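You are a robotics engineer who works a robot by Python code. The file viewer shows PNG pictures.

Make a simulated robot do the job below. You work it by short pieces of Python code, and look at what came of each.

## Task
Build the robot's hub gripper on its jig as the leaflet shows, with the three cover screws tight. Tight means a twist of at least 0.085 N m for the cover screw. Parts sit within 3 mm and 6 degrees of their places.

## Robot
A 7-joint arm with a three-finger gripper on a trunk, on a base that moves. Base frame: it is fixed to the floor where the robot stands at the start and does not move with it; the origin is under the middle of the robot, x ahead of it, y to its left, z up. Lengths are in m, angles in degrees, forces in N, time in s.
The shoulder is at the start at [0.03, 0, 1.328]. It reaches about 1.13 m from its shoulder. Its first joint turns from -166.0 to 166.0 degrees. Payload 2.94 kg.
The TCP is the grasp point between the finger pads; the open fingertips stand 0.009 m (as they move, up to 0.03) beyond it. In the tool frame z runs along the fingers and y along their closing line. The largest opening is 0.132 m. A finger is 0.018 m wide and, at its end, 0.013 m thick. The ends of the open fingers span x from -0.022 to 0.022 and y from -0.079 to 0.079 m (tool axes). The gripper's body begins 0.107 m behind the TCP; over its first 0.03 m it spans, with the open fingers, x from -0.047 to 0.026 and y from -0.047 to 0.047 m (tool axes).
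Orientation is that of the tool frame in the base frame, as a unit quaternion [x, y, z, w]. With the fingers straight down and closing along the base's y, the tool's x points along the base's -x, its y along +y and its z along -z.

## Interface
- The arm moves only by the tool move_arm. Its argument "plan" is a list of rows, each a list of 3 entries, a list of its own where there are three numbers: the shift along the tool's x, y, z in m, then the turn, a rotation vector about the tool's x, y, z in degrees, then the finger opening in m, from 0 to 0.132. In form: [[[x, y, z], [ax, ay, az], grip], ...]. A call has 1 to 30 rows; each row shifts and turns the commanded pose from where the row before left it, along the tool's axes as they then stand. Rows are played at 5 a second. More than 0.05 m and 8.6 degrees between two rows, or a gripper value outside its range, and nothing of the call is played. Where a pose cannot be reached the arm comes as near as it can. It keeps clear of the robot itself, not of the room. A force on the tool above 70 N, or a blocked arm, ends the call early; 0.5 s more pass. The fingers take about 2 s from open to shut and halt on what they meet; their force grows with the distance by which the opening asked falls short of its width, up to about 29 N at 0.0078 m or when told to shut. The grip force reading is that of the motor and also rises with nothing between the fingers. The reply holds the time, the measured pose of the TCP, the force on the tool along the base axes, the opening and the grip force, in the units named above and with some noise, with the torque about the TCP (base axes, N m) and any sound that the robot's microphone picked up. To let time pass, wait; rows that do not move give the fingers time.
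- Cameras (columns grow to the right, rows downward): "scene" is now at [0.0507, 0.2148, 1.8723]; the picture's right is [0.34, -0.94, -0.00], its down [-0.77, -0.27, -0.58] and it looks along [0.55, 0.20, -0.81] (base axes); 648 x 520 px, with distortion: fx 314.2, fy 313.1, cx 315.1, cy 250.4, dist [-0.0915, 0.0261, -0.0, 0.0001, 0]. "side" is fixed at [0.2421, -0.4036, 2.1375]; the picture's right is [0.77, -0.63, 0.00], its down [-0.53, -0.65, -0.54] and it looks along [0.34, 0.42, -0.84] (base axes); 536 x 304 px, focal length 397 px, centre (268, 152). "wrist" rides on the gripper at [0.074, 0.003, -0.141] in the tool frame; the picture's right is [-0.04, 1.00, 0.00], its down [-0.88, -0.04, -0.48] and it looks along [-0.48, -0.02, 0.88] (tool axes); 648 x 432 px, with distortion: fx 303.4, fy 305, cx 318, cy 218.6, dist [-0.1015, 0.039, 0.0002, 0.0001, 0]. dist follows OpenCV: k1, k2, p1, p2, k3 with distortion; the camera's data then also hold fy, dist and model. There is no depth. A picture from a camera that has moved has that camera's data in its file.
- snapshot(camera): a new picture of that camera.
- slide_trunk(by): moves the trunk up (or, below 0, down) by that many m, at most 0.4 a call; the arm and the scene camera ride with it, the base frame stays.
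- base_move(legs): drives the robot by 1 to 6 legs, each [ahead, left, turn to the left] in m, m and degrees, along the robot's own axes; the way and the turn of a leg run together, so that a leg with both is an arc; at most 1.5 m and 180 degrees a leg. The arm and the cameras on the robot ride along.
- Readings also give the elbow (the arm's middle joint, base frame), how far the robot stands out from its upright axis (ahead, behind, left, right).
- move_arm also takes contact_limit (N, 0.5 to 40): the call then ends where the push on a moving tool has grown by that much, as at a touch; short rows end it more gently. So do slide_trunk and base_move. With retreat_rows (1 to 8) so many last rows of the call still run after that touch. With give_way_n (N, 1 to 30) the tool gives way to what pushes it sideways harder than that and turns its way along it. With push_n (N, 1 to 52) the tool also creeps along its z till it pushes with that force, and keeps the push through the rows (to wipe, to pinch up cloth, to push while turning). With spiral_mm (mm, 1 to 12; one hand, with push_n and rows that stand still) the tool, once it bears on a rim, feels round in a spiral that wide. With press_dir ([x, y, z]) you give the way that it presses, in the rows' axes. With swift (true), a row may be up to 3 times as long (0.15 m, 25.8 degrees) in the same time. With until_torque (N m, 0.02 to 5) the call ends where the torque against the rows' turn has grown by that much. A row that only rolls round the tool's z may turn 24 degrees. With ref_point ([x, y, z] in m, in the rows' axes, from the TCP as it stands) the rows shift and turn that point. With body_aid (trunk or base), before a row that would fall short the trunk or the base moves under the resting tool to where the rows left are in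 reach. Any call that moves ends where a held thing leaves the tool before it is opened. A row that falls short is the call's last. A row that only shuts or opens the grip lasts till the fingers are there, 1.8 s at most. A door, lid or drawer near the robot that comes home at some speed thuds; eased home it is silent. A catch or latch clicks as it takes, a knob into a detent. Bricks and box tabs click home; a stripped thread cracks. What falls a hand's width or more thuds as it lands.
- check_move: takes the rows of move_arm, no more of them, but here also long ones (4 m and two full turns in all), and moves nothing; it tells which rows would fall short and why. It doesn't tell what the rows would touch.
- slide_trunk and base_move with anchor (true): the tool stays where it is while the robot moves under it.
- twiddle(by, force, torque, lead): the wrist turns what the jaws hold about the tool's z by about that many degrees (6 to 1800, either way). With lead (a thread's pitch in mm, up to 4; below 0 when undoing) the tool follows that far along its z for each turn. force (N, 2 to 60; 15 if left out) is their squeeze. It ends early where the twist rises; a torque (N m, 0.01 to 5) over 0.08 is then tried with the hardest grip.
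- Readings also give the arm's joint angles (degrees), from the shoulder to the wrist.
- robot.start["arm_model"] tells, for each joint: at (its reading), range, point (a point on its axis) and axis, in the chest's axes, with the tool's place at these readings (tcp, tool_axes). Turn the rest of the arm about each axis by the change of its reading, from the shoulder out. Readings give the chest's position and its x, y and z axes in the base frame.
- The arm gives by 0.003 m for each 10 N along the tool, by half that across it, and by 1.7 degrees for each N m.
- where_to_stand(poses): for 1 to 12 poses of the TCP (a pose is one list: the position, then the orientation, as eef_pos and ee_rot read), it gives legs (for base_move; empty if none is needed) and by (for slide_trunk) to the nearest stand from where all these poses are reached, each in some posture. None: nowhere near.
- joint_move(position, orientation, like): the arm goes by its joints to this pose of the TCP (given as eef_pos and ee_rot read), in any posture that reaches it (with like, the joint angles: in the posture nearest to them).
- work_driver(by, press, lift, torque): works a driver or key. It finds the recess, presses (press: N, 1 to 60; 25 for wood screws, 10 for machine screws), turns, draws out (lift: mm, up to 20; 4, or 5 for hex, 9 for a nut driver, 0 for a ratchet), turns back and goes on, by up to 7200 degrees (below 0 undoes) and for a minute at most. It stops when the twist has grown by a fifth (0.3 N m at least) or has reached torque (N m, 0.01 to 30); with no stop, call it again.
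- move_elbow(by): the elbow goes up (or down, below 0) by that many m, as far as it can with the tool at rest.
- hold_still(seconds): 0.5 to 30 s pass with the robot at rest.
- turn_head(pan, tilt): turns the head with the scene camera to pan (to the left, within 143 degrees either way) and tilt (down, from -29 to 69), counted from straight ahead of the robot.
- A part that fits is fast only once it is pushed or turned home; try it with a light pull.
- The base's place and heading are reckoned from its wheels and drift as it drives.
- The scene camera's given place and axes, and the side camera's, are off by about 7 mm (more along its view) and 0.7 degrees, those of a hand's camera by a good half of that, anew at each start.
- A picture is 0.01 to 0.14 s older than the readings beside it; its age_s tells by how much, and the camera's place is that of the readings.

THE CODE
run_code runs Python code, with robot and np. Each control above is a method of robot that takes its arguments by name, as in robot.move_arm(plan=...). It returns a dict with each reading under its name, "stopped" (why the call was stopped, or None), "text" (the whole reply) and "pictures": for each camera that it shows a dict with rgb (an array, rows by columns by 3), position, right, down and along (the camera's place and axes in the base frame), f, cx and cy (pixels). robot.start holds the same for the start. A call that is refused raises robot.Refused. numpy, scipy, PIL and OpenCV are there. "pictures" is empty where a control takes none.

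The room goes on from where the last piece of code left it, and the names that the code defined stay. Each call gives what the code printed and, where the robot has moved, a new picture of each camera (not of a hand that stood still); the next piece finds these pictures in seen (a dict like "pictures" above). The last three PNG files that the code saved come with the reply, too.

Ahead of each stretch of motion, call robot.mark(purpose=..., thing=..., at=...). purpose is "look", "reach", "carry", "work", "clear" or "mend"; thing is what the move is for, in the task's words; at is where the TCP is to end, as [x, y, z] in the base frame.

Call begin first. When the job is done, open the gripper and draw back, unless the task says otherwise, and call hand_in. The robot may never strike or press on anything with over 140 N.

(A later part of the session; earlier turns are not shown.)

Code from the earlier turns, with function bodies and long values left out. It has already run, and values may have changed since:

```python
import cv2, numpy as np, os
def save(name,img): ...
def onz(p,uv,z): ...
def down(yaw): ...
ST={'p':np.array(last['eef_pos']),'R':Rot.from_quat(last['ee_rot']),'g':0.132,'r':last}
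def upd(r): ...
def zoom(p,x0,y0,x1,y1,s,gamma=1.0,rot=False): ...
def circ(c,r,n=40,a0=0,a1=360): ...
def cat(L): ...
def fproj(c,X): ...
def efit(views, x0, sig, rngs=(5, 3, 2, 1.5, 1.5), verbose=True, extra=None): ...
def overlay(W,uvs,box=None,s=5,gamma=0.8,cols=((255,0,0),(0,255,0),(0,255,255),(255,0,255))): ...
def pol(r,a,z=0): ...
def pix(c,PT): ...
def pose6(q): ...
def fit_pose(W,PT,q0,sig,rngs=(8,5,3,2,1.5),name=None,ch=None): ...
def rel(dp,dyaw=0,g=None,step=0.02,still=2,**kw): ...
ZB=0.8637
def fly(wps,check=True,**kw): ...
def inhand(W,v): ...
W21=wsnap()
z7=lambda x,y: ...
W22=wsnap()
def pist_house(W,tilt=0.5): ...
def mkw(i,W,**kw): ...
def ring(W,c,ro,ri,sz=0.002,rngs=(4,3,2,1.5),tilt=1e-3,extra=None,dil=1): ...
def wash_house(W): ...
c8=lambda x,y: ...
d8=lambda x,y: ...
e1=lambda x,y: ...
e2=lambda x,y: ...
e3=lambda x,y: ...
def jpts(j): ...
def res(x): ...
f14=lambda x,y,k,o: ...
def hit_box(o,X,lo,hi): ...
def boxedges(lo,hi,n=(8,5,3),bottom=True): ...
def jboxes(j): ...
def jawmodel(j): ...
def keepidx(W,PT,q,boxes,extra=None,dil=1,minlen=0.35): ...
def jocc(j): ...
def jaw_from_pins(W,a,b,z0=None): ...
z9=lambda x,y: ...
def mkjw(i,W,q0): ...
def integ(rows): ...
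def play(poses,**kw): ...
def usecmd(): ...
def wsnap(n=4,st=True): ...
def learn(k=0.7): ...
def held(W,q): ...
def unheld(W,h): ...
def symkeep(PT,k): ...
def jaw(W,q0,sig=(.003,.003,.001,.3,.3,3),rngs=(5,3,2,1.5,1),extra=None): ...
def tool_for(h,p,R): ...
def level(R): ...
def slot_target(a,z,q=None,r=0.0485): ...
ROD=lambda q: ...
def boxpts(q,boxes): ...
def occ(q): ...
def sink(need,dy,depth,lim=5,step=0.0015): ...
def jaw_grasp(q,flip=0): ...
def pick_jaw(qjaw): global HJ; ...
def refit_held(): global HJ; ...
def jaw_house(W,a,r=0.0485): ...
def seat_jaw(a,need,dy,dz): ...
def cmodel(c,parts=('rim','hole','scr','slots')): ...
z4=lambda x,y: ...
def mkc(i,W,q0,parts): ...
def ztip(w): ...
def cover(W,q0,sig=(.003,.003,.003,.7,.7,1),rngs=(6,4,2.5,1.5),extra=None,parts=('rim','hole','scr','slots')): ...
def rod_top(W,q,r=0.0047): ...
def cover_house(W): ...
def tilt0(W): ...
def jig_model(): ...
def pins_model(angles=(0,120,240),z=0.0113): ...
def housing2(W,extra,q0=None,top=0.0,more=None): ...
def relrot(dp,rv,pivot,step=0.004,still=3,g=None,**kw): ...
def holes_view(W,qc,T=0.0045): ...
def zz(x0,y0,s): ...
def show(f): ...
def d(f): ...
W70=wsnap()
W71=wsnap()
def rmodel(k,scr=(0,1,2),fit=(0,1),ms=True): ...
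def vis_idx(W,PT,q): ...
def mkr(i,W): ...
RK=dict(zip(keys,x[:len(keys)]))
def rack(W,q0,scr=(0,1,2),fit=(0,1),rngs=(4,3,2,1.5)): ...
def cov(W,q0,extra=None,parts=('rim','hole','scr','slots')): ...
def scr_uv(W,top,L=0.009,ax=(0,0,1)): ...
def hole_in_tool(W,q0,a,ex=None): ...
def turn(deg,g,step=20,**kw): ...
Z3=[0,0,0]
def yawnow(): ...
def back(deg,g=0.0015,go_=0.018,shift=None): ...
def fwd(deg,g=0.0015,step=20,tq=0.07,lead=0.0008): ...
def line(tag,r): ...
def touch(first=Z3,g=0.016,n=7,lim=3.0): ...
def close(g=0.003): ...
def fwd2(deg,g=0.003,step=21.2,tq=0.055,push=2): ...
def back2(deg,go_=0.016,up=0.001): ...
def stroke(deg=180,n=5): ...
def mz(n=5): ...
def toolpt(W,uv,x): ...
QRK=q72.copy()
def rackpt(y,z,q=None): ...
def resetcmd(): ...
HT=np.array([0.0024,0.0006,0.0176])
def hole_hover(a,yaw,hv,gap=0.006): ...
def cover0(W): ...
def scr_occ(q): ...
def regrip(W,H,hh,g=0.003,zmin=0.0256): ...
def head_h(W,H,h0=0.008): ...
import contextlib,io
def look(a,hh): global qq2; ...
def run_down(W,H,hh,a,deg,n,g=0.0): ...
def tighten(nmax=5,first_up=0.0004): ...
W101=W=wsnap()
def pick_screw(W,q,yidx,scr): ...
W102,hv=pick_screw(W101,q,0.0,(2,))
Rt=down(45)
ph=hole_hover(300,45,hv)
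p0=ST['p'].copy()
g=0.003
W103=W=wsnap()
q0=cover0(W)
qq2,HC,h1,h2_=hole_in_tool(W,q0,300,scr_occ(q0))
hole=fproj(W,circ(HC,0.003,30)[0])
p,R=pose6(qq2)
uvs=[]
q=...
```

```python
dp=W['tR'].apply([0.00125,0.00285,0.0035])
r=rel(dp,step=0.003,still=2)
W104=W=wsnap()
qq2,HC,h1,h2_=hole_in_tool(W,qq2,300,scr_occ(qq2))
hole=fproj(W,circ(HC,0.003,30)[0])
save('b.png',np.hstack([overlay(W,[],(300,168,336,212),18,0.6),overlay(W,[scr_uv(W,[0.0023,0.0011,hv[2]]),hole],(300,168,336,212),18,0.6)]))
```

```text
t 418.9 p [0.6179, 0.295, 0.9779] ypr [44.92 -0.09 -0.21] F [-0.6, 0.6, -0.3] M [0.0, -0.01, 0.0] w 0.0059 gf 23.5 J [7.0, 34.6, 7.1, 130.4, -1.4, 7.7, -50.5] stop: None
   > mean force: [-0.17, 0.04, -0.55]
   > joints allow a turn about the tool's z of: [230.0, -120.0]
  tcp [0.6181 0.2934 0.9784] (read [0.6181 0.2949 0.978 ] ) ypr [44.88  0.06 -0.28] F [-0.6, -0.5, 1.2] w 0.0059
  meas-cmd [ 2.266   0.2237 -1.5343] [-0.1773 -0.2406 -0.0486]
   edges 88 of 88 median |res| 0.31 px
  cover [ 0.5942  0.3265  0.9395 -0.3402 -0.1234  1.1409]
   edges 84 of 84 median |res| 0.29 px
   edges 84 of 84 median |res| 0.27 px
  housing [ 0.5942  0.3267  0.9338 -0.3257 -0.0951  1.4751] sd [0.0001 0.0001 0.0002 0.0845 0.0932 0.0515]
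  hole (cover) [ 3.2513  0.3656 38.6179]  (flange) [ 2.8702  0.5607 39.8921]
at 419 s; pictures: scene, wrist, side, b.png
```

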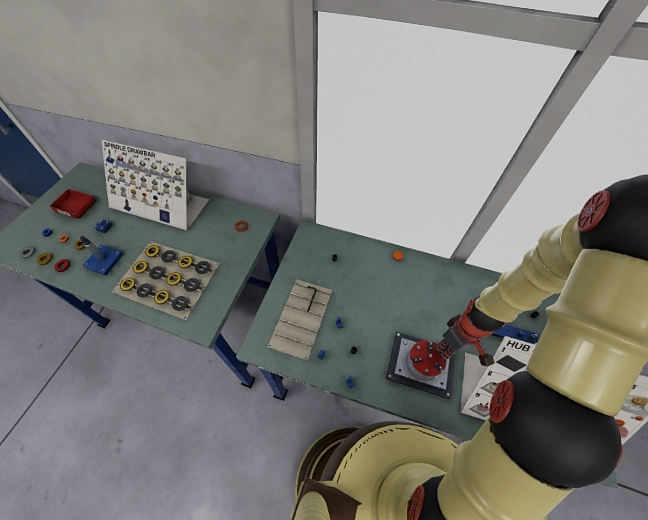

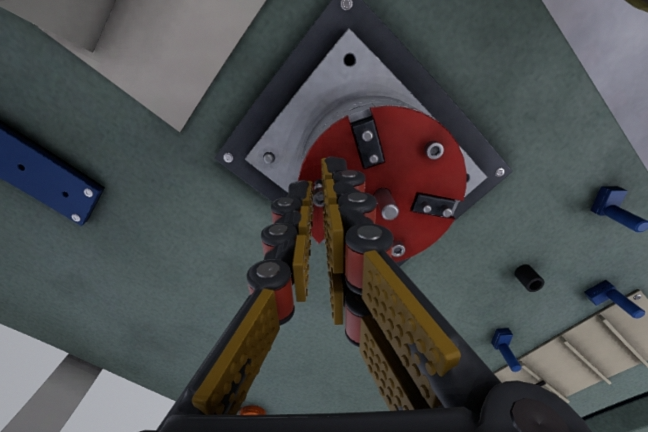

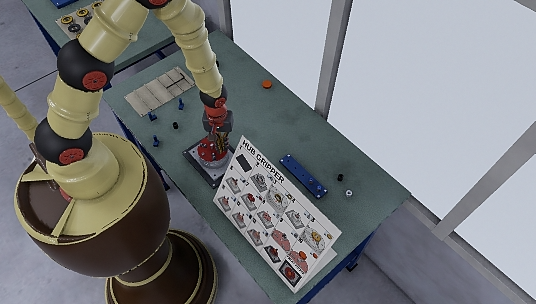

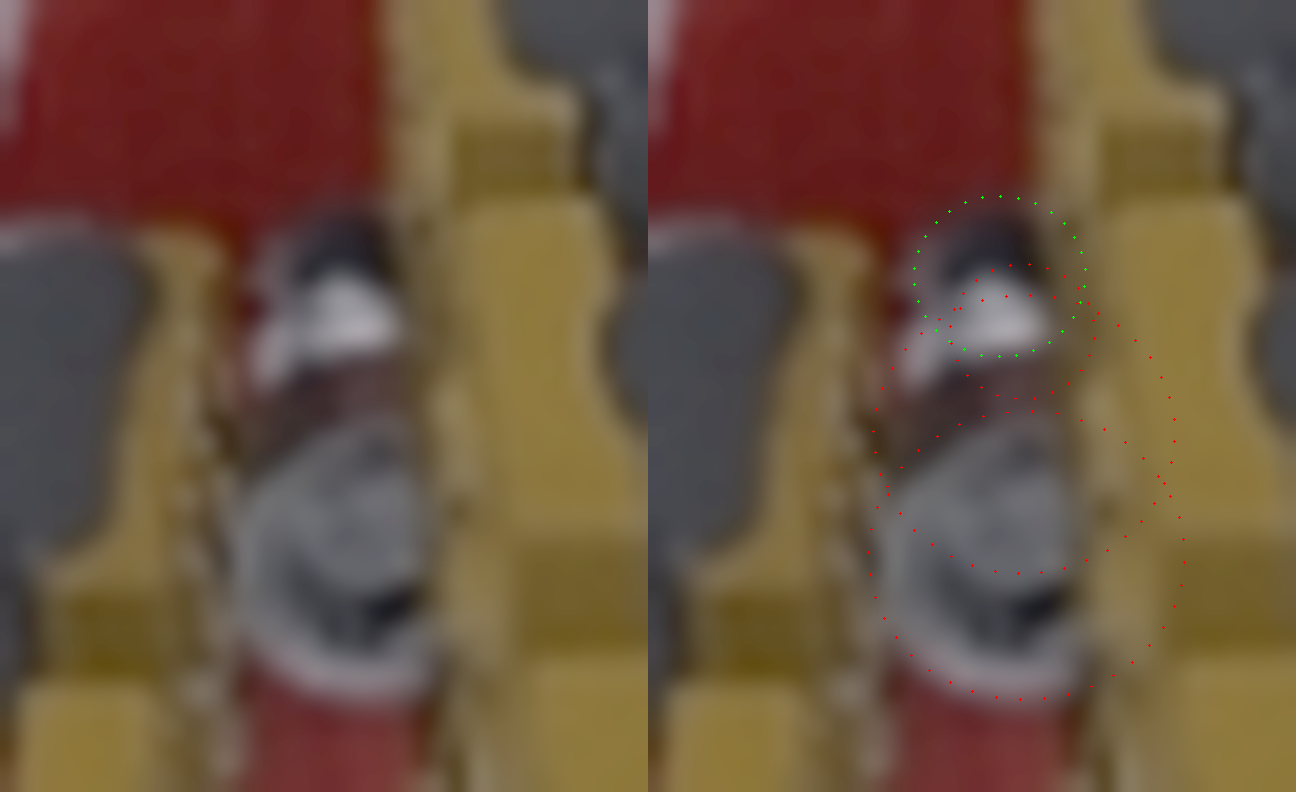

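```python
need=W['tR'].apply([0.0007,-0.0005,0]); need[2]=0
r=sink(need,0,0.0125,lim=4,step=0.0013)
W105=W=wsnap()
qq2,HC,h1,h2_=hole_in_tool(W,qq2,300,scr_occ(qq2))
hole=fproj(W,circ(HC,0.003,30)[0])
save('b.png',np.hstack([overlay(W,[],(300,168,336,212),18,0.6),overlay(W,[scr_uv(W,[0.0023,0.0011,hv[2]]),hole],(300,168,336,212),18,0.6)]))
print(ST['r']['text'])
```

```text
t 422.2 p [0.617, 0.2936, 0.9665] ypr [44.92 -0.09 -0.21] F [-0.2, -0.1, -0.3] M [0.01, 0.0, -0.02] w 0.0059 gf 23.2 J [7.1, 35.8, 7.7, 129.7, -1.3, 6.5, -50.7] stop: stopped in row 11: the force on the tool changed by as much as was asked; the commanded pose now lies on the row's line, as far along as the tool got
   > joints allow a turn about the tool's z of: [230.0, -120.0]
   > stopped in row 11: the force on the tool changed by as much as was asked; the commanded pose now lies on the row's line, as far along as the tool got
  tcp [0.6173 0.2936 0.9676] (read [0.617  0.2936 0.9666] ) ypr [44.8  -0.08 -0.28] F [-0.5, -0.1, -1.1] w 0.0059
  meas-cmd [1.6656 1.242  1.1325] [-0.1825 -0.3762 -0.1313]
   edges 80 of 83 median |res| 0.32 px
  cover [ 0.5941  0.3268  0.9403 -0.4055 -0.0896  0.5846]
   edges 82 of 82 median |res| 0.23 px
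   edges 83 of 83 median |res| 0.22 px
  housing [ 0.5939  0.3274  0.9338 -0.3742 -0.1252  1.429 ] sd [0.0001 0.0001 0.0002 0.0821 0.0921 0.0499]
  hole (cover) [ 3.1523  0.1196 27.095 ]  (flange) [ 2.2796  0.6026 29.0945]
time_s: 422.7
eef_pos: [0.617, 0.2936, 0.9666]
ee_rot: [-0.382, 0.924, -0.002, 0.0]
force: [-0.5, -0.1, -1.1]
mean force: [-0.17, -0.21, -1.98]
moment: [0.01, -0.03, -0.01]
width: 0.0059
gripper_force: 22.6
joint angles: [7.0, 35.8, 7.7, 129.7, -1.5, 6.5, -50.4]
elbow: [0.5193, 0.302, 1.6419]
trunk travel left (down, up): [-0.392, 0.148]
robot x, y, heading: [0.1784, 0.34, -0.1]
stands out: [0.489, 0.291, 0.299, 0.27]
chest position: [0.1863, 0.3448, 1.3262]
chest axes: [[1.0, 0.0004, -0.0046], [-0.0004, 1.0, -0.0004], [0.0046, 0.0004, 1.0]]
head pan, tilt: [19.7, 54.1]
at 423 s; pictures: scene, wrist, side, b.png
```

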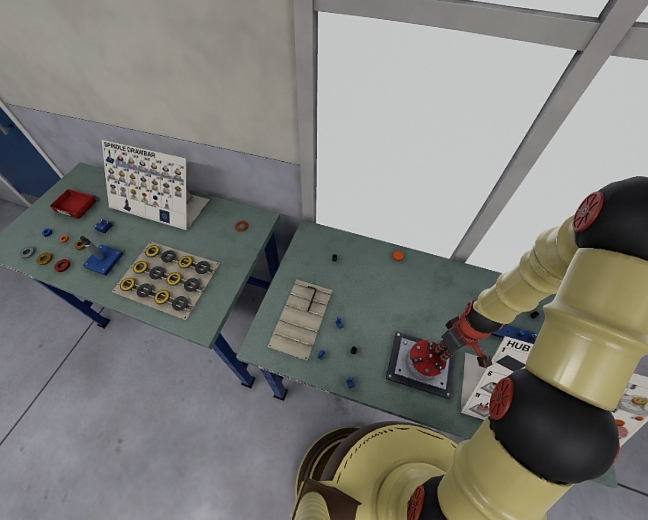

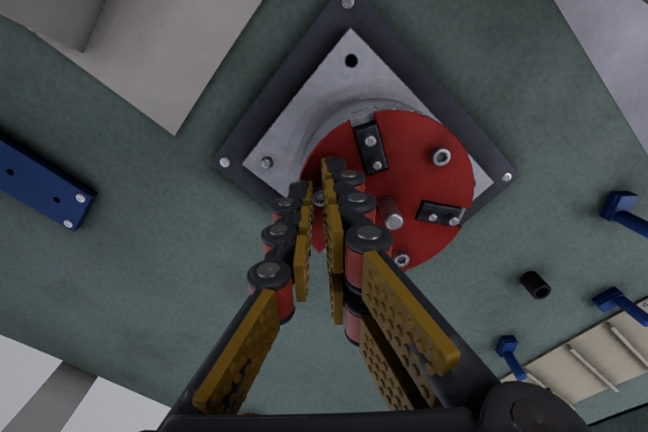

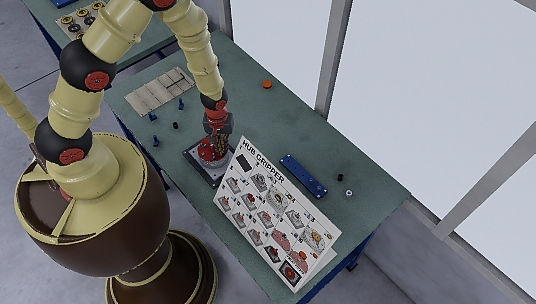

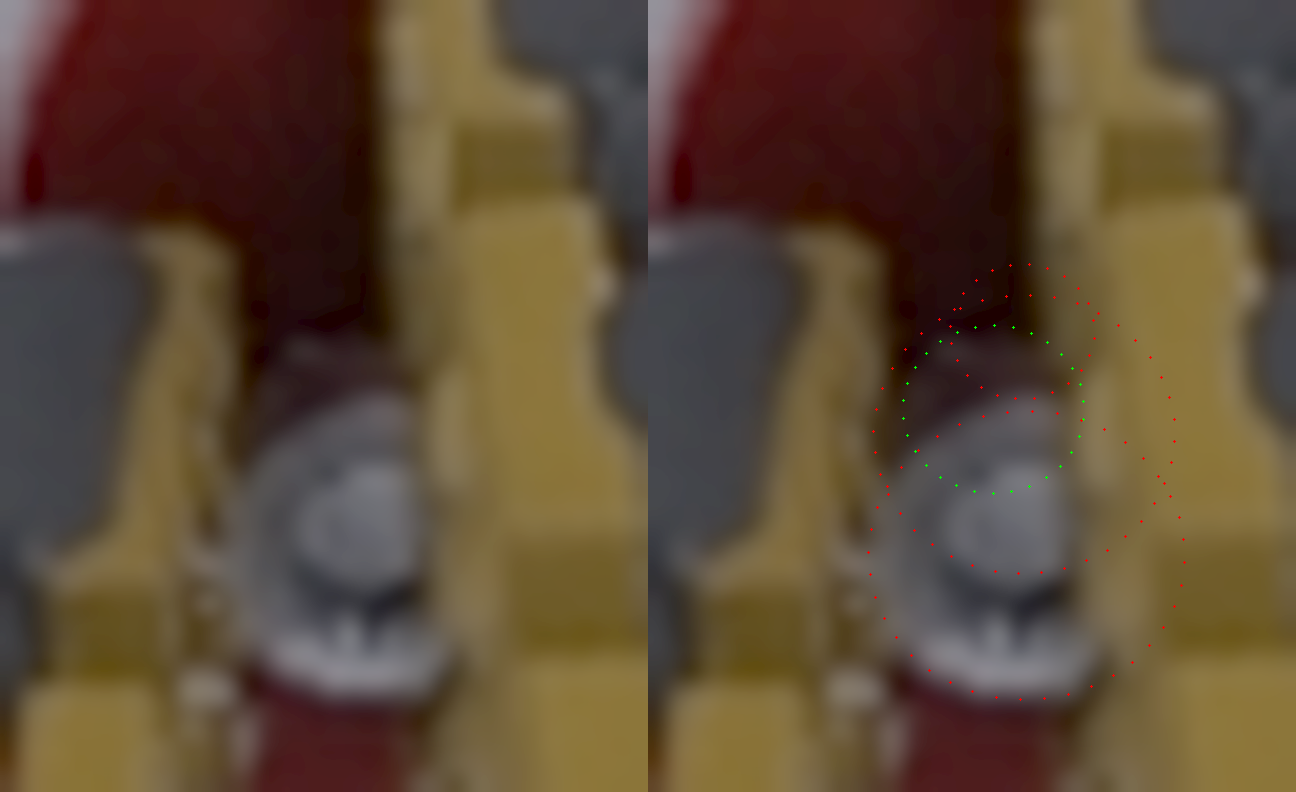

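```python
robot.mark(purpose='work',thing='cover screw',at=[round(float(v),4) for v in ST['p']-[0,0,0.003]])
def look(a,hh):
    global qq2
    with contextlib.redirect_stdout(io.StringIO()):
        W=wsnap(); qq2,H,h1,h2_=hole_in_tool(W,qq2,a,scr_occ(qq2))
        H=inhand(W,np.r_[h2_[:2],(h1[2]+h2_[2]-0.0013)/2]); hh=head_h(W,H,hh)
    print('  head height %.2f'%(hh*1000),h1*1000,h2_*1000); return W,H,hh
r=fwd2(203,g=0.003,step=20.5,tq=0.1,push=2)
if not r['stopped']:
    r=back2(203,up=0.0008); W,HC,hh=look(300,0.0098)
    save('a.png',overlay(W,[head_h.uv],(280,150,360,240),8,0.6))
    W,HC,hh,s=run_down(W,HC,hh,300,203,2); print(s)
    save('b.png',overlay(W,[head_h.uv],(280,150,360,240),8,0.6))
```

```text
fwd   t 425.6 p [0.6162, 0.2967, 0.9669] yaw -158.1 F [-0.6, -0.1, 2.1] M [0.04, -0.02, 0.01] w 0.0053 gf 23.0 None 
back  t 428.5 p [0.6181, 0.2939, 0.967] yaw 45.3 F [0.1, 0.1, 0.3] M [0.03, -0.01, 0.02] w 0.0161 gf 0.0 None 
  head height 9.57 [ 3.3244 -0.7029 26.3568] [ 2.4763 -0.2914 28.591 ]
  top [ 2.5646 -0.0055 17.2582] cover z 26.823901070020295 trim [ 0.     -1.1055  0.    ]
close t 430.8 p [0.6175, 0.2949, 0.9662] yaw 44.8 F [-0.2, 2.5, 0.3] M [0.1, 0.02, -0.03] w 0.0067 gf 28.8 None 
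fwd   t 433.2 p [0.6175, 0.2953, 0.9656] yaw -158.1 F [-2.9, -0.5, 0.1] M [-0.05, 0.13, -0.01] w 0.0066 gf 28.7 None 
back  t 436.3 p [0.6192, 0.2921, 0.9652] yaw 45.0 F [-0.2, 0.5, 0.2] M [0.01, 0.02, 0.0] w 0.0164 gf 0.0 None 
   elbow [0.506, 0.3075, 1.6379]
  head height 9.01 [ 3.7889  0.6578 24.2586] [ 2.9101  1.6695 27.571 ]
  top [ 3.0639  1.8806 16.2551] cover z 25.264810701100764 trim [ 0.5639  0.7806 -1.3449]
close t 438.3 p [0.6181, 0.2922, 0.9661] yaw 45.0 F [-0.2, 0.9, 0.2] M [0.01, 0.02, 0.04] w 0.0055 gf 27.9 None 
fwd   t 440.8 p [0.6166, 0.2963, 0.9662] yaw -158.0 F [0.7, -0.6, 1.3] M [-0.01, -0.03, 0.02] w 0.0055 gf 27.4 None 
back  t 443.9 p [0.6175, 0.2936, 0.9667] yaw 45.2 F [0.0, -0.9, -0.1] M [0.01, 0.0, 0.01] w 0.0158 gf 0.0 None 
   elbow [0.5009, 0.3069, 1.6375]
  head height 8.92 [ 2.529   0.4591 26.2359] [ 1.6817  0.8308 28.11  ]
None
at 445 s; pictures: scene, wrist, side, a.png, b.png
```

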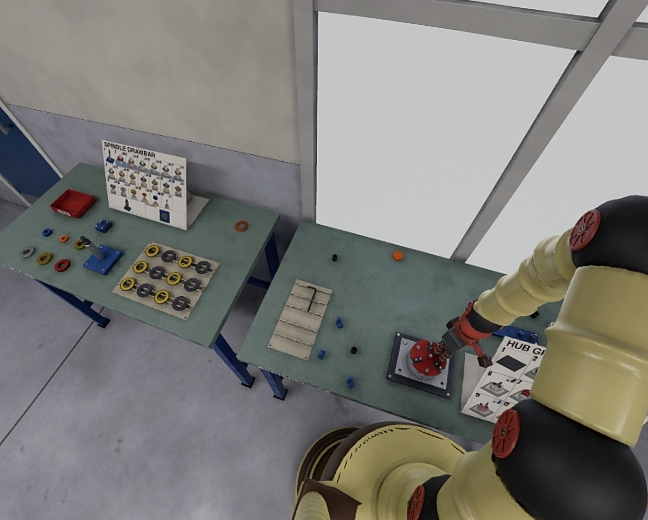

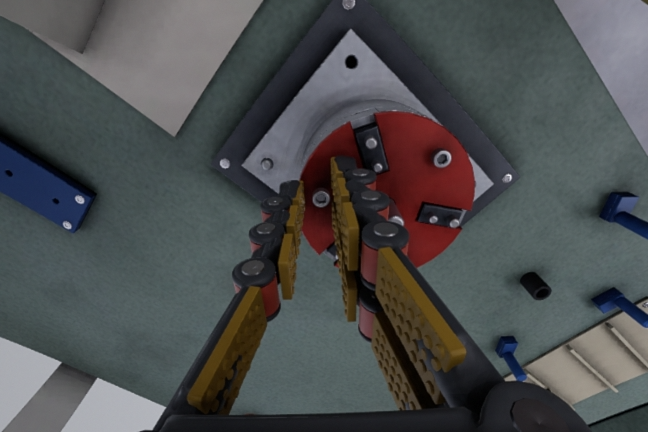

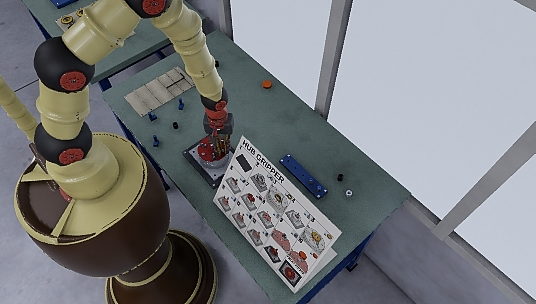

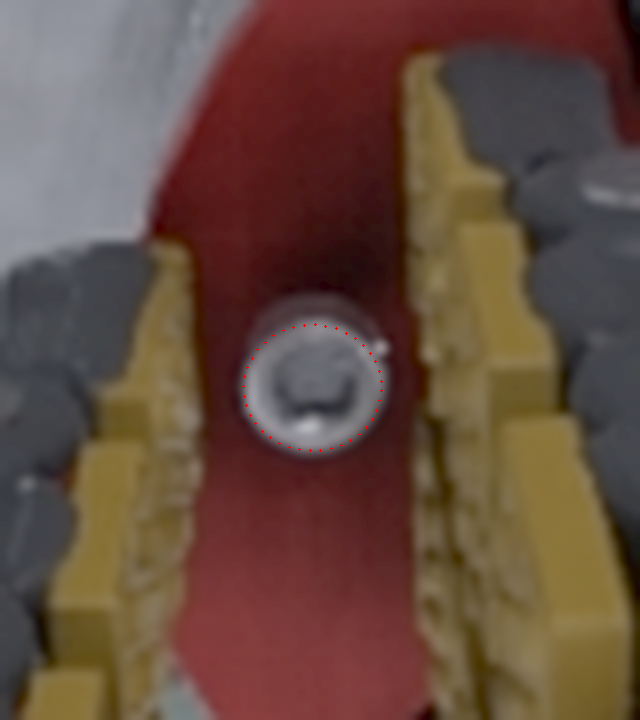

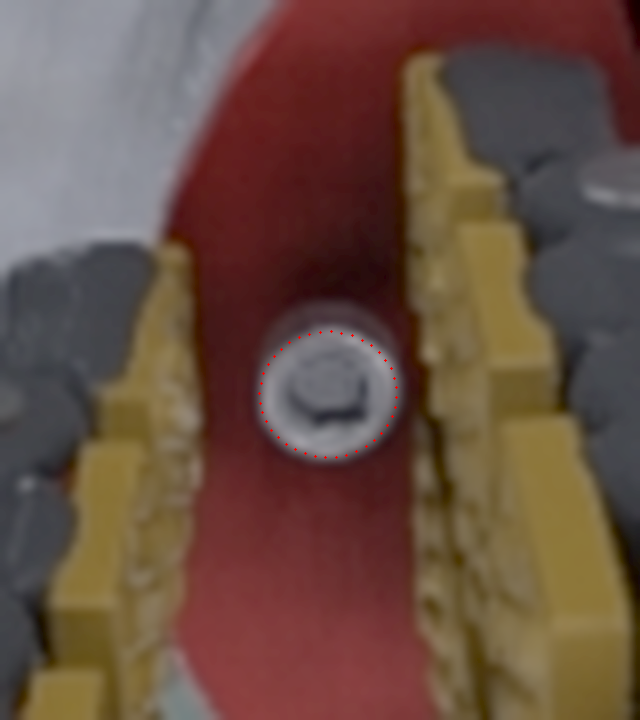

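```python
def look(a,hh):
    global qq2
    with contextlib.redirect_stdout(io.StringIO()):
        W=wsnap(); q0=cover0(W); q0[:2]=qq2[:2]; qq2,H,h1,h2_=hole_in_tool(W,q0,a,scr_occ(q0))
        H=inhand(W,np.r_[h2_[:2],h2_[2]-0.0015]); hh=head_h(W,H,hh)
    print('  head height %.2f'%(hh*1000),h1*1000,h2_*1000); return W,H,hh
def run_down(W,H,hh,a,deg,n,g=0.0):
    for i in range(n):
        r=regrip(W,H,hh,g=g)
        if r['width']<0.004: return W,H,hh,'lost'
        r=fwd(deg,g=g,step=21.5,tq=0.09,lead=0.001 if hh>0.0083 else 0.0003); line('fwd  ',r)
        if r['stopped']: return W,H,hh,r['stopped']
        r=back2(deg,up=0.0004 if hh>0.0085 else 0.0006)
        W,H,hh=look(a,hh-deg/360*0.001)
    return W,H,hh,None
W,HC,hh,s=run_down(W,HC,hh,300,203,5); print(s)
W106=wsnap()
save('b.png',zoom(W106,280,150,360,240,10,0.6))
```

```text
top [ 1.8263  1.0959 17.6001] cover z 26.522956126216712 trim [-0.6737  0.      0.    ]
close t 446.1 p [0.6185, 0.2926, 0.9645] yaw 44.9 F [-2.1, 0.8, -1.1] M [0.04, 0.05, -0.01] w 0.0067 gf 29.0 None 
fwd   t 448.6 p [0.6161, 0.2955, 0.965] yaw -158.1 F [1.7, -2.9, 0.6] M [-0.01, -0.05, 0.02] w 0.0063 gf 28.8 None 
back  t 451.4 p [0.6187, 0.2924, 0.9658] yaw 45.3 F [0.3, 0.1, -0.1] M [0.01, 0.03, -0.01] w 0.0159 gf 0.0 None 
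  head height 8.48 [ 2.7105  1.1423 25.7588] [ 2.1788  1.6195 27.6557]
  top [ 2.346   1.8451 17.6746] cover z 26.155743442319384 trim [0.     0.7451 0.    ]
close t 453.4 p [0.6177, 0.2923, 0.9643] yaw 45.2 F [-1.6, -1.1, 0.0] M [0.0, 0.08, 0.01] w 0.0065 gf 28.2 None 
fwd   t 455.9 p [0.6162, 0.2949, 0.9646] yaw -157.9 F [0.8, -0.1, 0.2] M [0.0, -0.01, -0.01] w 0.0053 gf 27.6 None 
back  t 459.0 p [0.6174, 0.2937, 0.9652] yaw 45.4 F [0.4, -0.9, -1.0] M [0.0, 0.0, 0.01] w 0.016 gf 0.0 None 
  head height 7.64 [ 2.8439 -0.5001 26.2582] [ 2.4168 -0.2364 27.8205]
  top [ 2.5423 -0.0437 18.6798] cover z 26.32053238165325 trim [ 0.     -1.1437  0.7205]
close t 461.7 p [0.6174, 0.2947, 0.9637] yaw 45.2 F [-0.7, 1.0, 0.5] M [0.03, -0.02, 0.01] w 0.0069 gf 28.8 None 
fwd   t 464.2 p [0.6161, 0.2948, 0.9629] yaw -157.9 F [0.6, -1.0, 0.6] M [0.02, -0.04, -0.04] w 0.0065 gf 29.1 None 
back  t 467.3 p [0.6183, 0.2952, 0.9643] yaw 45.4 F [-0.3, -0.4, 0.9] M [0.01, -0.03, -0.03] w 0.016 gf 0.0 None 
  head height 7.49 [ 3.8817 -0.2823 23.5356] [ 3.5141  0.6533 26.4933]
  top [ 3.654   0.9146 17.5079] cover z 24.993337311580405 trim [ 1.154   0.     -0.6067]
close t 469.0 p [0.6174, 0.2938, 0.9664] yaw 45.2 F [0.7, 2.6, 0.1] M [0.06, 0.03, -0.03] w 0.0051 gf 27.8 None 
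fwd   t 471.8 p [0.6171, 0.2966, 0.965] yaw -157.0 F [0.2, 1.6, 1.9] M [0.05, -0.08, -0.09] w 0.0045 gf 27.9 stopped in row 10: the torque grew by the amount asked; the commanded pose is now the measured one 
stopped in row 10: the torque grew by the amount asked; the commanded pose is now the measured one
  tcp [0.6146 0.2948 0.9651] (read [0.6172 0.2966 0.965 ] ) ypr [-156.77    0.14   -0.05] F [-1.0, 1.0, 1.8] w 0.0045
  meas-cmd [-1.0295  2.36   -1.3931] [  0.6248   0.1696 158.2953]
at 472 s; pictures: scene, wrist, side, b.png
```

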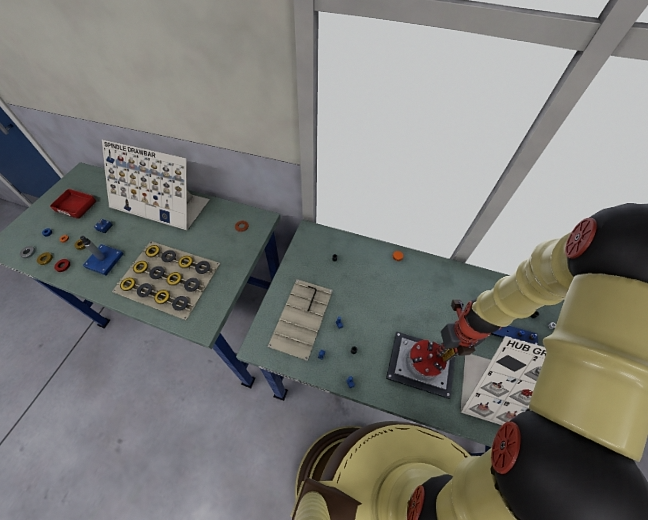

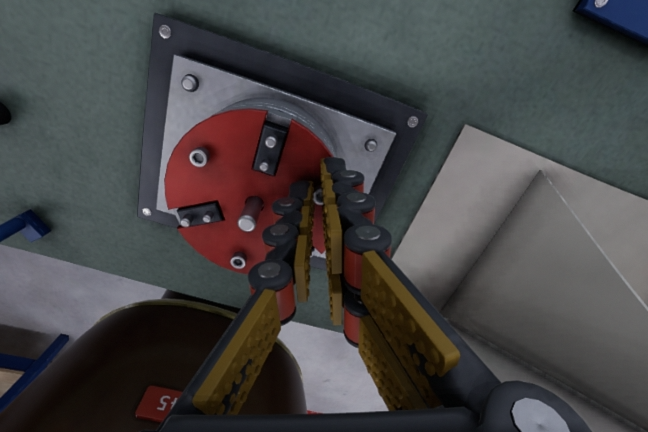

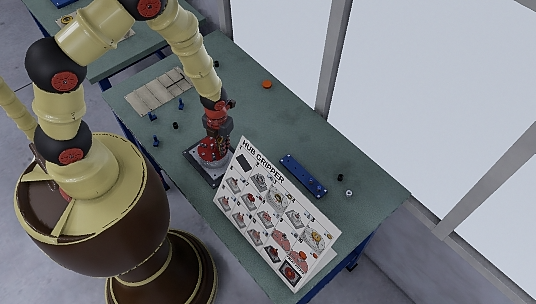

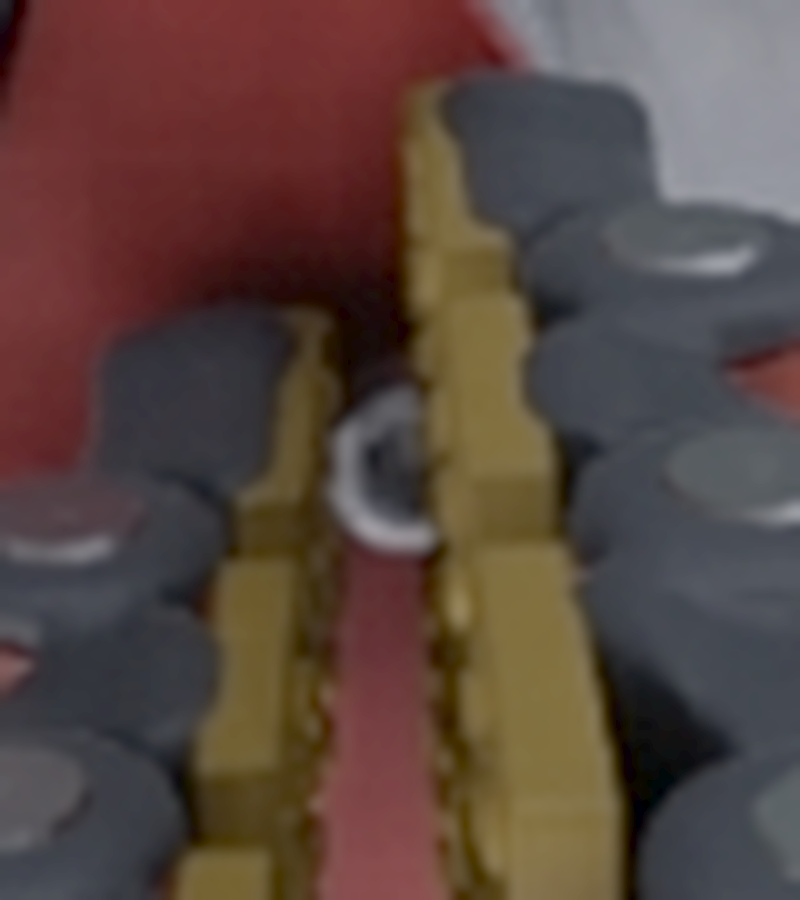

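```python
print([l for l in ST['r']['text'].splitlines() if 'joint' in l])
print(robot.check_move(plan=[[Z3,[0,0,7],0.0]]*4)['text'])
```

```text
['joint angles: [6.9, 19.8, 35.4, 113.4, 0.2, 11.3, 149.7]']
every row is in reach
at 472 s; pictures: scene, wrist, side
```

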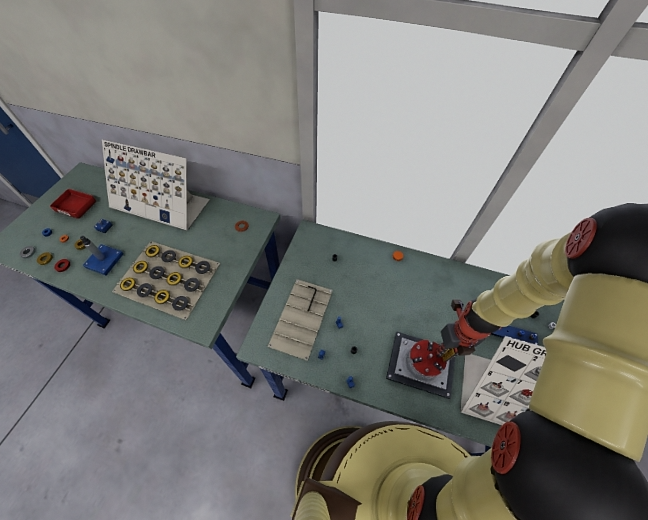

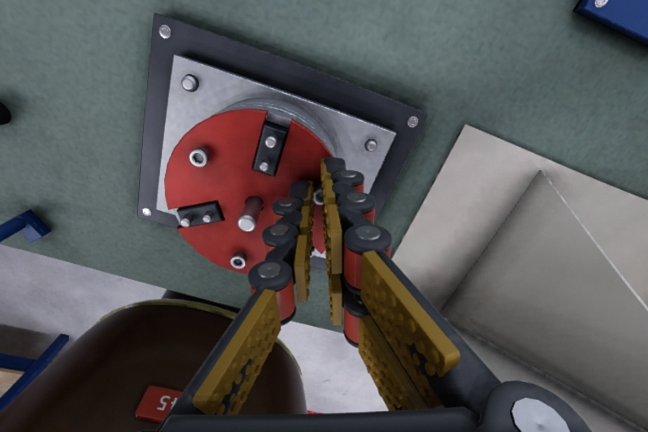

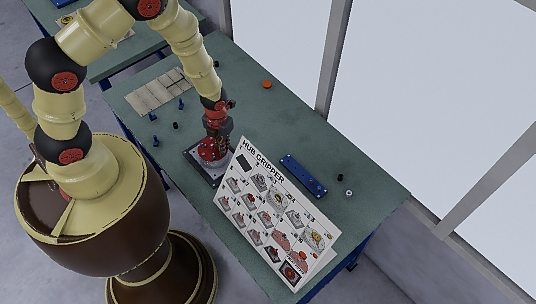

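```python
print(tighten(3,0.0)); mz(3)
W107=W=wsnap()
q0=cover0(W); qq2,HC,h1,h2_=hole_in_tool(W,q0,300,scr_occ(q0))
save('b.png',zoom(W,280,150,360,240,10,0.6))
```

```text
step t 473.1 p [0.6173, 0.2966, 0.965] yaw -163.4 F [-1.5, 1.0, 2.4] M [0.07, -0.02, 0.13] w 0.005 gf 27.9 None 
step t 474.1 p [0.6175, 0.2967, 0.965] yaw -170.4 F [-2.1, 1.1, 2.2] M [0.03, 0.03, 0.1] w 0.005 gf 28.0 None 
step t 474.8 p [0.6174, 0.2965, 0.9651] yaw -177.5 F [0.2, 3.4, 2.1] M [0.09, -0.04, 0.2] w 0.0057 gf 27.4 None 
tight
Mz [0.14 0.12 0.13] mean 0.130 F [0.  2.9 0.6] w 0.0057 gf 27.5 t 475.6
  tcp [0.6154 0.2952 0.9657] (read [0.6174 0.2965 0.9651] ) ypr [-177.73   -0.22    0.3 ] F [-0.6, 4.6, 1.5] w 0.0057
  meas-cmd [-0.254   2.7894 -0.782 ] [  0.2762  -0.4779 137.3402]
   edges 80 of 81 median |res| 0.24 px
  cover [ 0.598   0.3288  0.9411  0.3793 -0.1519  1.3508]
   edges 62 of 62 median |res| 0.26 px
   edges 61 of 61 median |res| 0.27 px
  housing [ 0.5967  0.3297  0.9343  0.3591 -0.166   1.5235] sd [0.0001 0.0002 0.0003 0.099  0.0986 0.0564]
  hole (cover) [ 3.8918  1.8545 24.7644]  (flange) [ 2.7073  0.9272 27.0503]
at 476 s; pictures: scene, wrist, side, b.png
```

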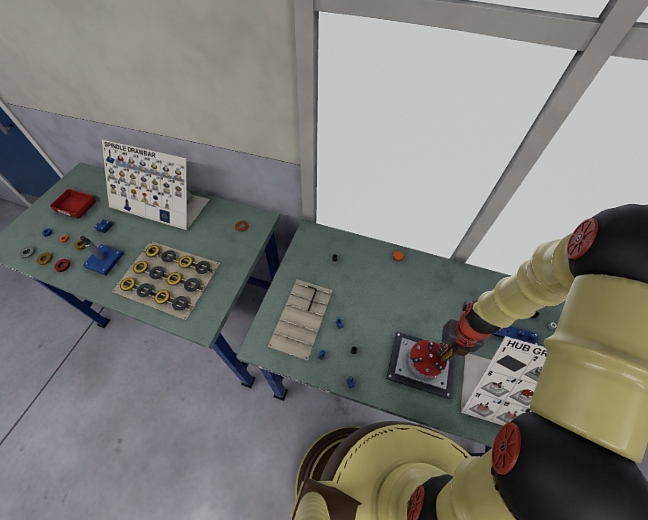

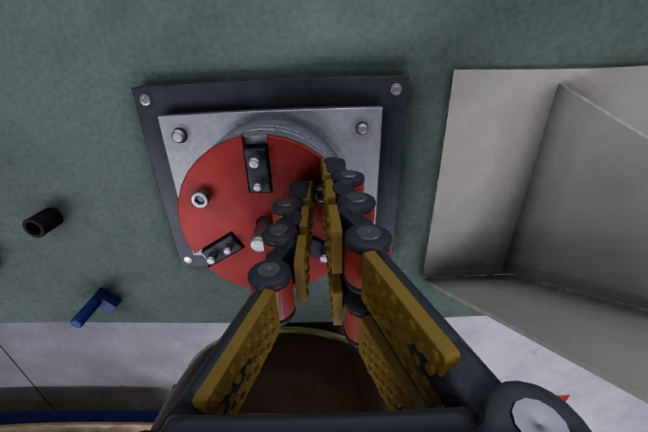

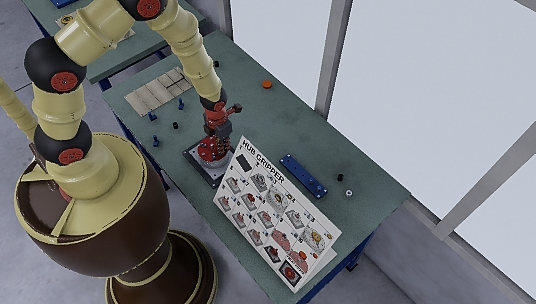

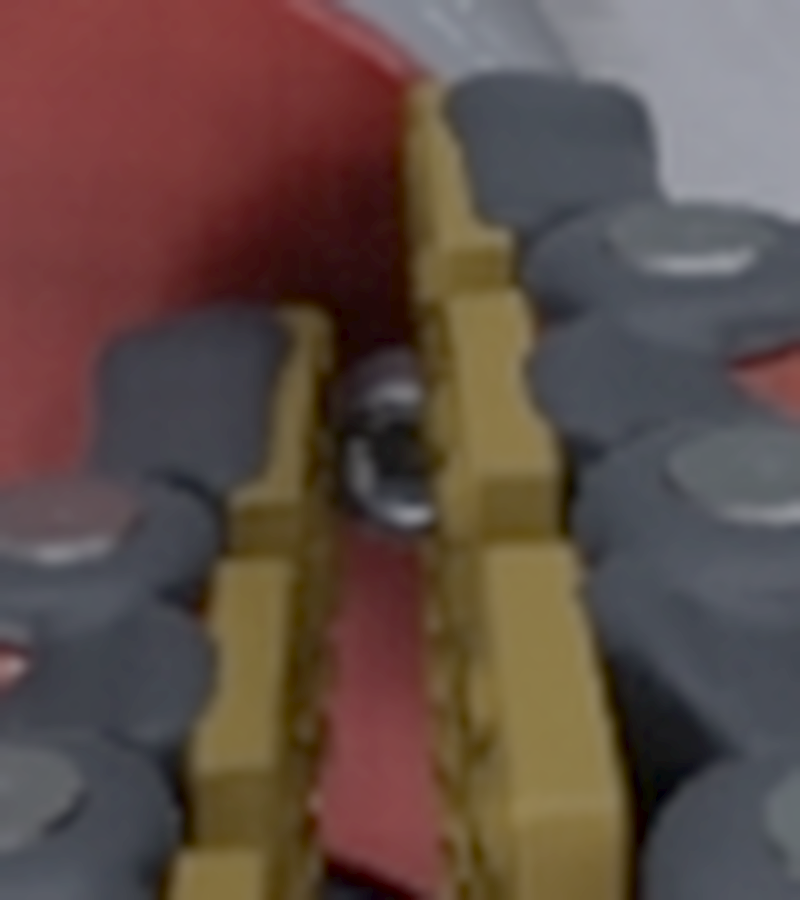

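```python
c0=np.array([0.877,-0.096,0.88])
ims=[]
for W_ in (W70,W71,W101,W102,W21,W22):
    uv=fproj(W_,c0[None])[0].round().astype(int); print(uv)
    x0=int(np.clip(uv[0]-35,0,578)); y0=int(np.clip(uv[1]-35,0,362))
    ims.append(zoom(W_,x0,y0,x0+70,y0+70,7,0.7)); print(x0,y0)
save('a.png',np.vstack([np.hstack(ims[:3]),np.hstack(ims[3:])]))
```

```text
[ 38 287]
3 252
[ 16 301]
0 266
[ 73 223]
38 188
[ 54 232]
19 197
[471  26]
436 0
[487   7]
452 0
at 476 s; pictures: a.png
```

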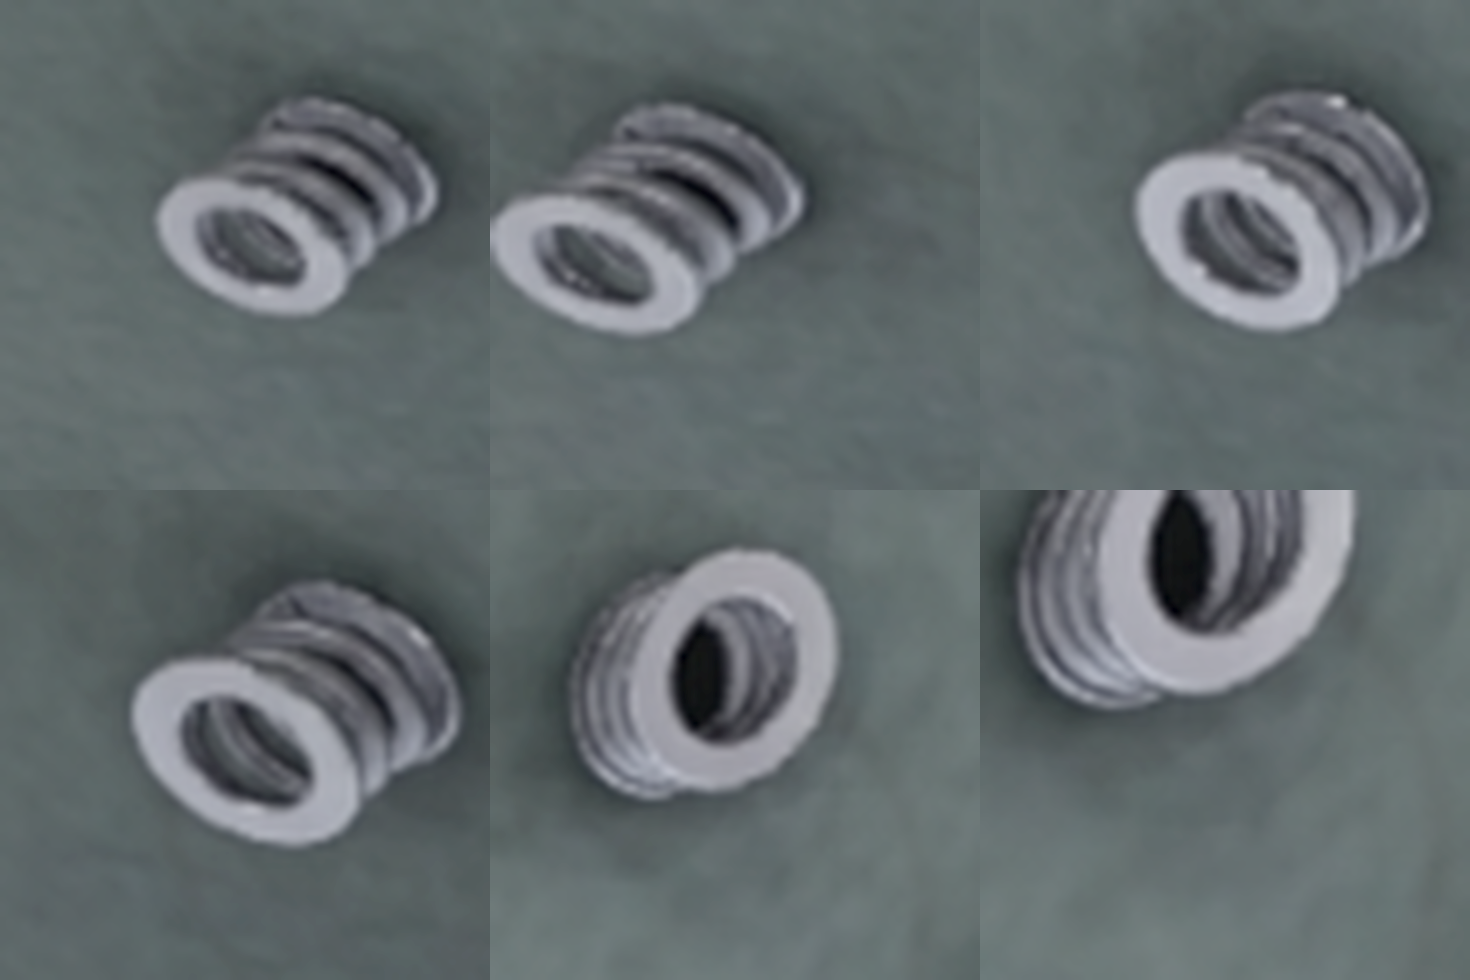

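```python
def smodel(W,c,ro,ri,h,z0):
    dvec=np.array(W['position'][:2])-c; a=np.degrees(np.arctan2(dvec[1],dvec[0]))
    return cat([circ((c[0],c[1],z0+h),ro,40),circ((c[0],c[1],z0+h),ri,24),circ((c[0],c[1],z0),ro,20,a-70,a+70)])
def sfit(W,uvtop,z0,ro=0.0098,ri=0.0057,h=0.018,sr=0.001,sh=0.004,c=None,sz=1e-5):
    c=onz(W,uvtop,z0+h)[:2] if c is None else c
    fn=lambda x: pix(W,smodel(W,x[:2],x[2],x[3],x[4],x[5]))
    x=efit([(W,fn)],np.r_[c,ro,ri,h,z0],(0.004,0.004,sr,sr,sh,sz),(4,3,2,1.5)); sfit.uv=fn(x)[0]; print(x); return x
ims=[]
for W_,uv,z0 in ((W70,(3+252/7,252+246/7),0.8645),(W101,(38+258/7,188+241/7),0.8627),(W102,(19+247/7,197+262/7),0.8643),(W21,(436+243/7,179/7),ZB)):
    x=sfit(W_,uv,z0); x0=int(np.clip(uv[0]-28,0,578)); y0=int(np.clip(uv[1]-35,0,362))
    ims.append(overlay(W_,[sfit.uv],(x0,y0,x0+64,y0+64),6,0.7))
save('a.png',np.hstack(ims))
```

```text
edges 84 of 84 median |res| 0.16 px
[ 0.8781 -0.0971  0.0104  0.0061  0.0147  0.8645]
   edges 84 of 84 median |res| 0.13 px
[ 0.878  -0.0967  0.0104  0.0061  0.0148  0.8627]
   edges 84 of 84 median |res| 0.14 px
[ 0.8798 -0.0969  0.0104  0.0061  0.0148  0.8643]
   edges 84 of 84 median |res| 0.20 px
[ 0.8767 -0.0963  0.0101  0.0061  0.0157  0.8637]
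at 476 s; pictures: a.png
```

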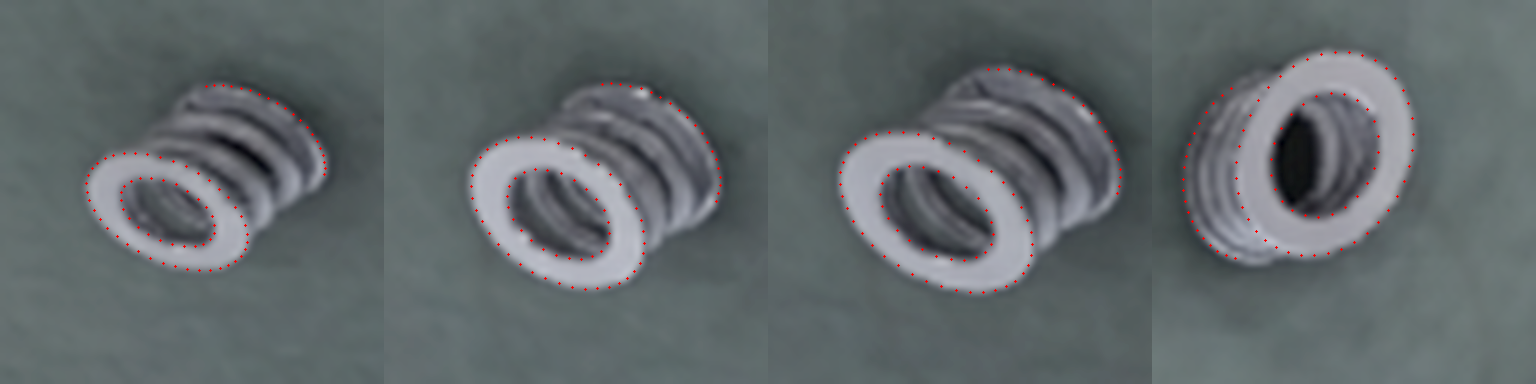

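```python
SCREWS=[60,180,300]
Rt=down(-88.5)
TRUE=lambda app,yaw: np.array(app)-down(yaw).apply([0.0024,-0.0004,0])[:len(app)]
sp=TRUE([0.879,-0.097],15)
ST_TOP=0.0255-0.0095     # the spring's top in the tool frame
pg=np.r_[sp,ZB+0.015+ST_TOP]; print(pg)
robot.mark(purpose='clear',thing='cover screw',at=[round(float(v),4) for v in ST['p']+[0,0,0.05]])
r=robot.move_arm(plan=[[[0,0,-0.0008],Z3,0.016],[Z3,Z3,0.016],[Z3,Z3,0.016]]); upd(r); ST['g']=0.016; line('open',r)
assert r['width']>0.012
robot.mark(purpose='reach',thing='small spring',at=[round(float(v),4) for v in pg])
resetcmd(); p0=ST['p'].copy()
r=fly([(p0+[0,0,0.055],ST['R'],0.016),(np.array([0.79,0.27,1.015]),down(-140),0.036),(np.r_[pg[:2],0.965],Rt,0.036),(pg+[0,0.002,0.017],Rt,0.036)],rad=0.04)
W108=W=wsnap()
save('a.png',zoom(W,260,130,380,250,8,0.7))
```

```text
[ 0.8812 -0.096   0.8947]
open t 477.9 p [0.6171, 0.2963, 0.9654] yaw -177.7 F [-0.3, -0.6, -0.8] M [-0.01, -0.02, 0.0] w 0.0156 gf 0.1 None 
22 rows
t 483.1 p [0.8807, -0.0946, 0.9141] ypr [-88.46   0.32  -0.17] F [-0.1, 0.8, -0.8] M [0.05, -0.02, -0.02] w 0.036 gf 0.1 J [33.2, 70.0, 10.1, 46.6, -0.2, 53.1, 55.4] stop: None
   > mean force: [0.02, 0.01, -0.14]
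   > joints allow a turn about the tool's z of: [110.0, -220.0]
  tcp [ 0.8811 -0.0973  0.915 ] (read [ 0.8809 -0.0947  0.914 ] ) ypr [-88.42   0.17  -0.09] F [-0.6, -0.1, 0.3] w 0.036
  meas-cmd [-0.0963 -3.2685  3.3305] [-0.0914  0.1747  0.0838]
at 484 s; pictures: scene, wrist, side, a.png
```

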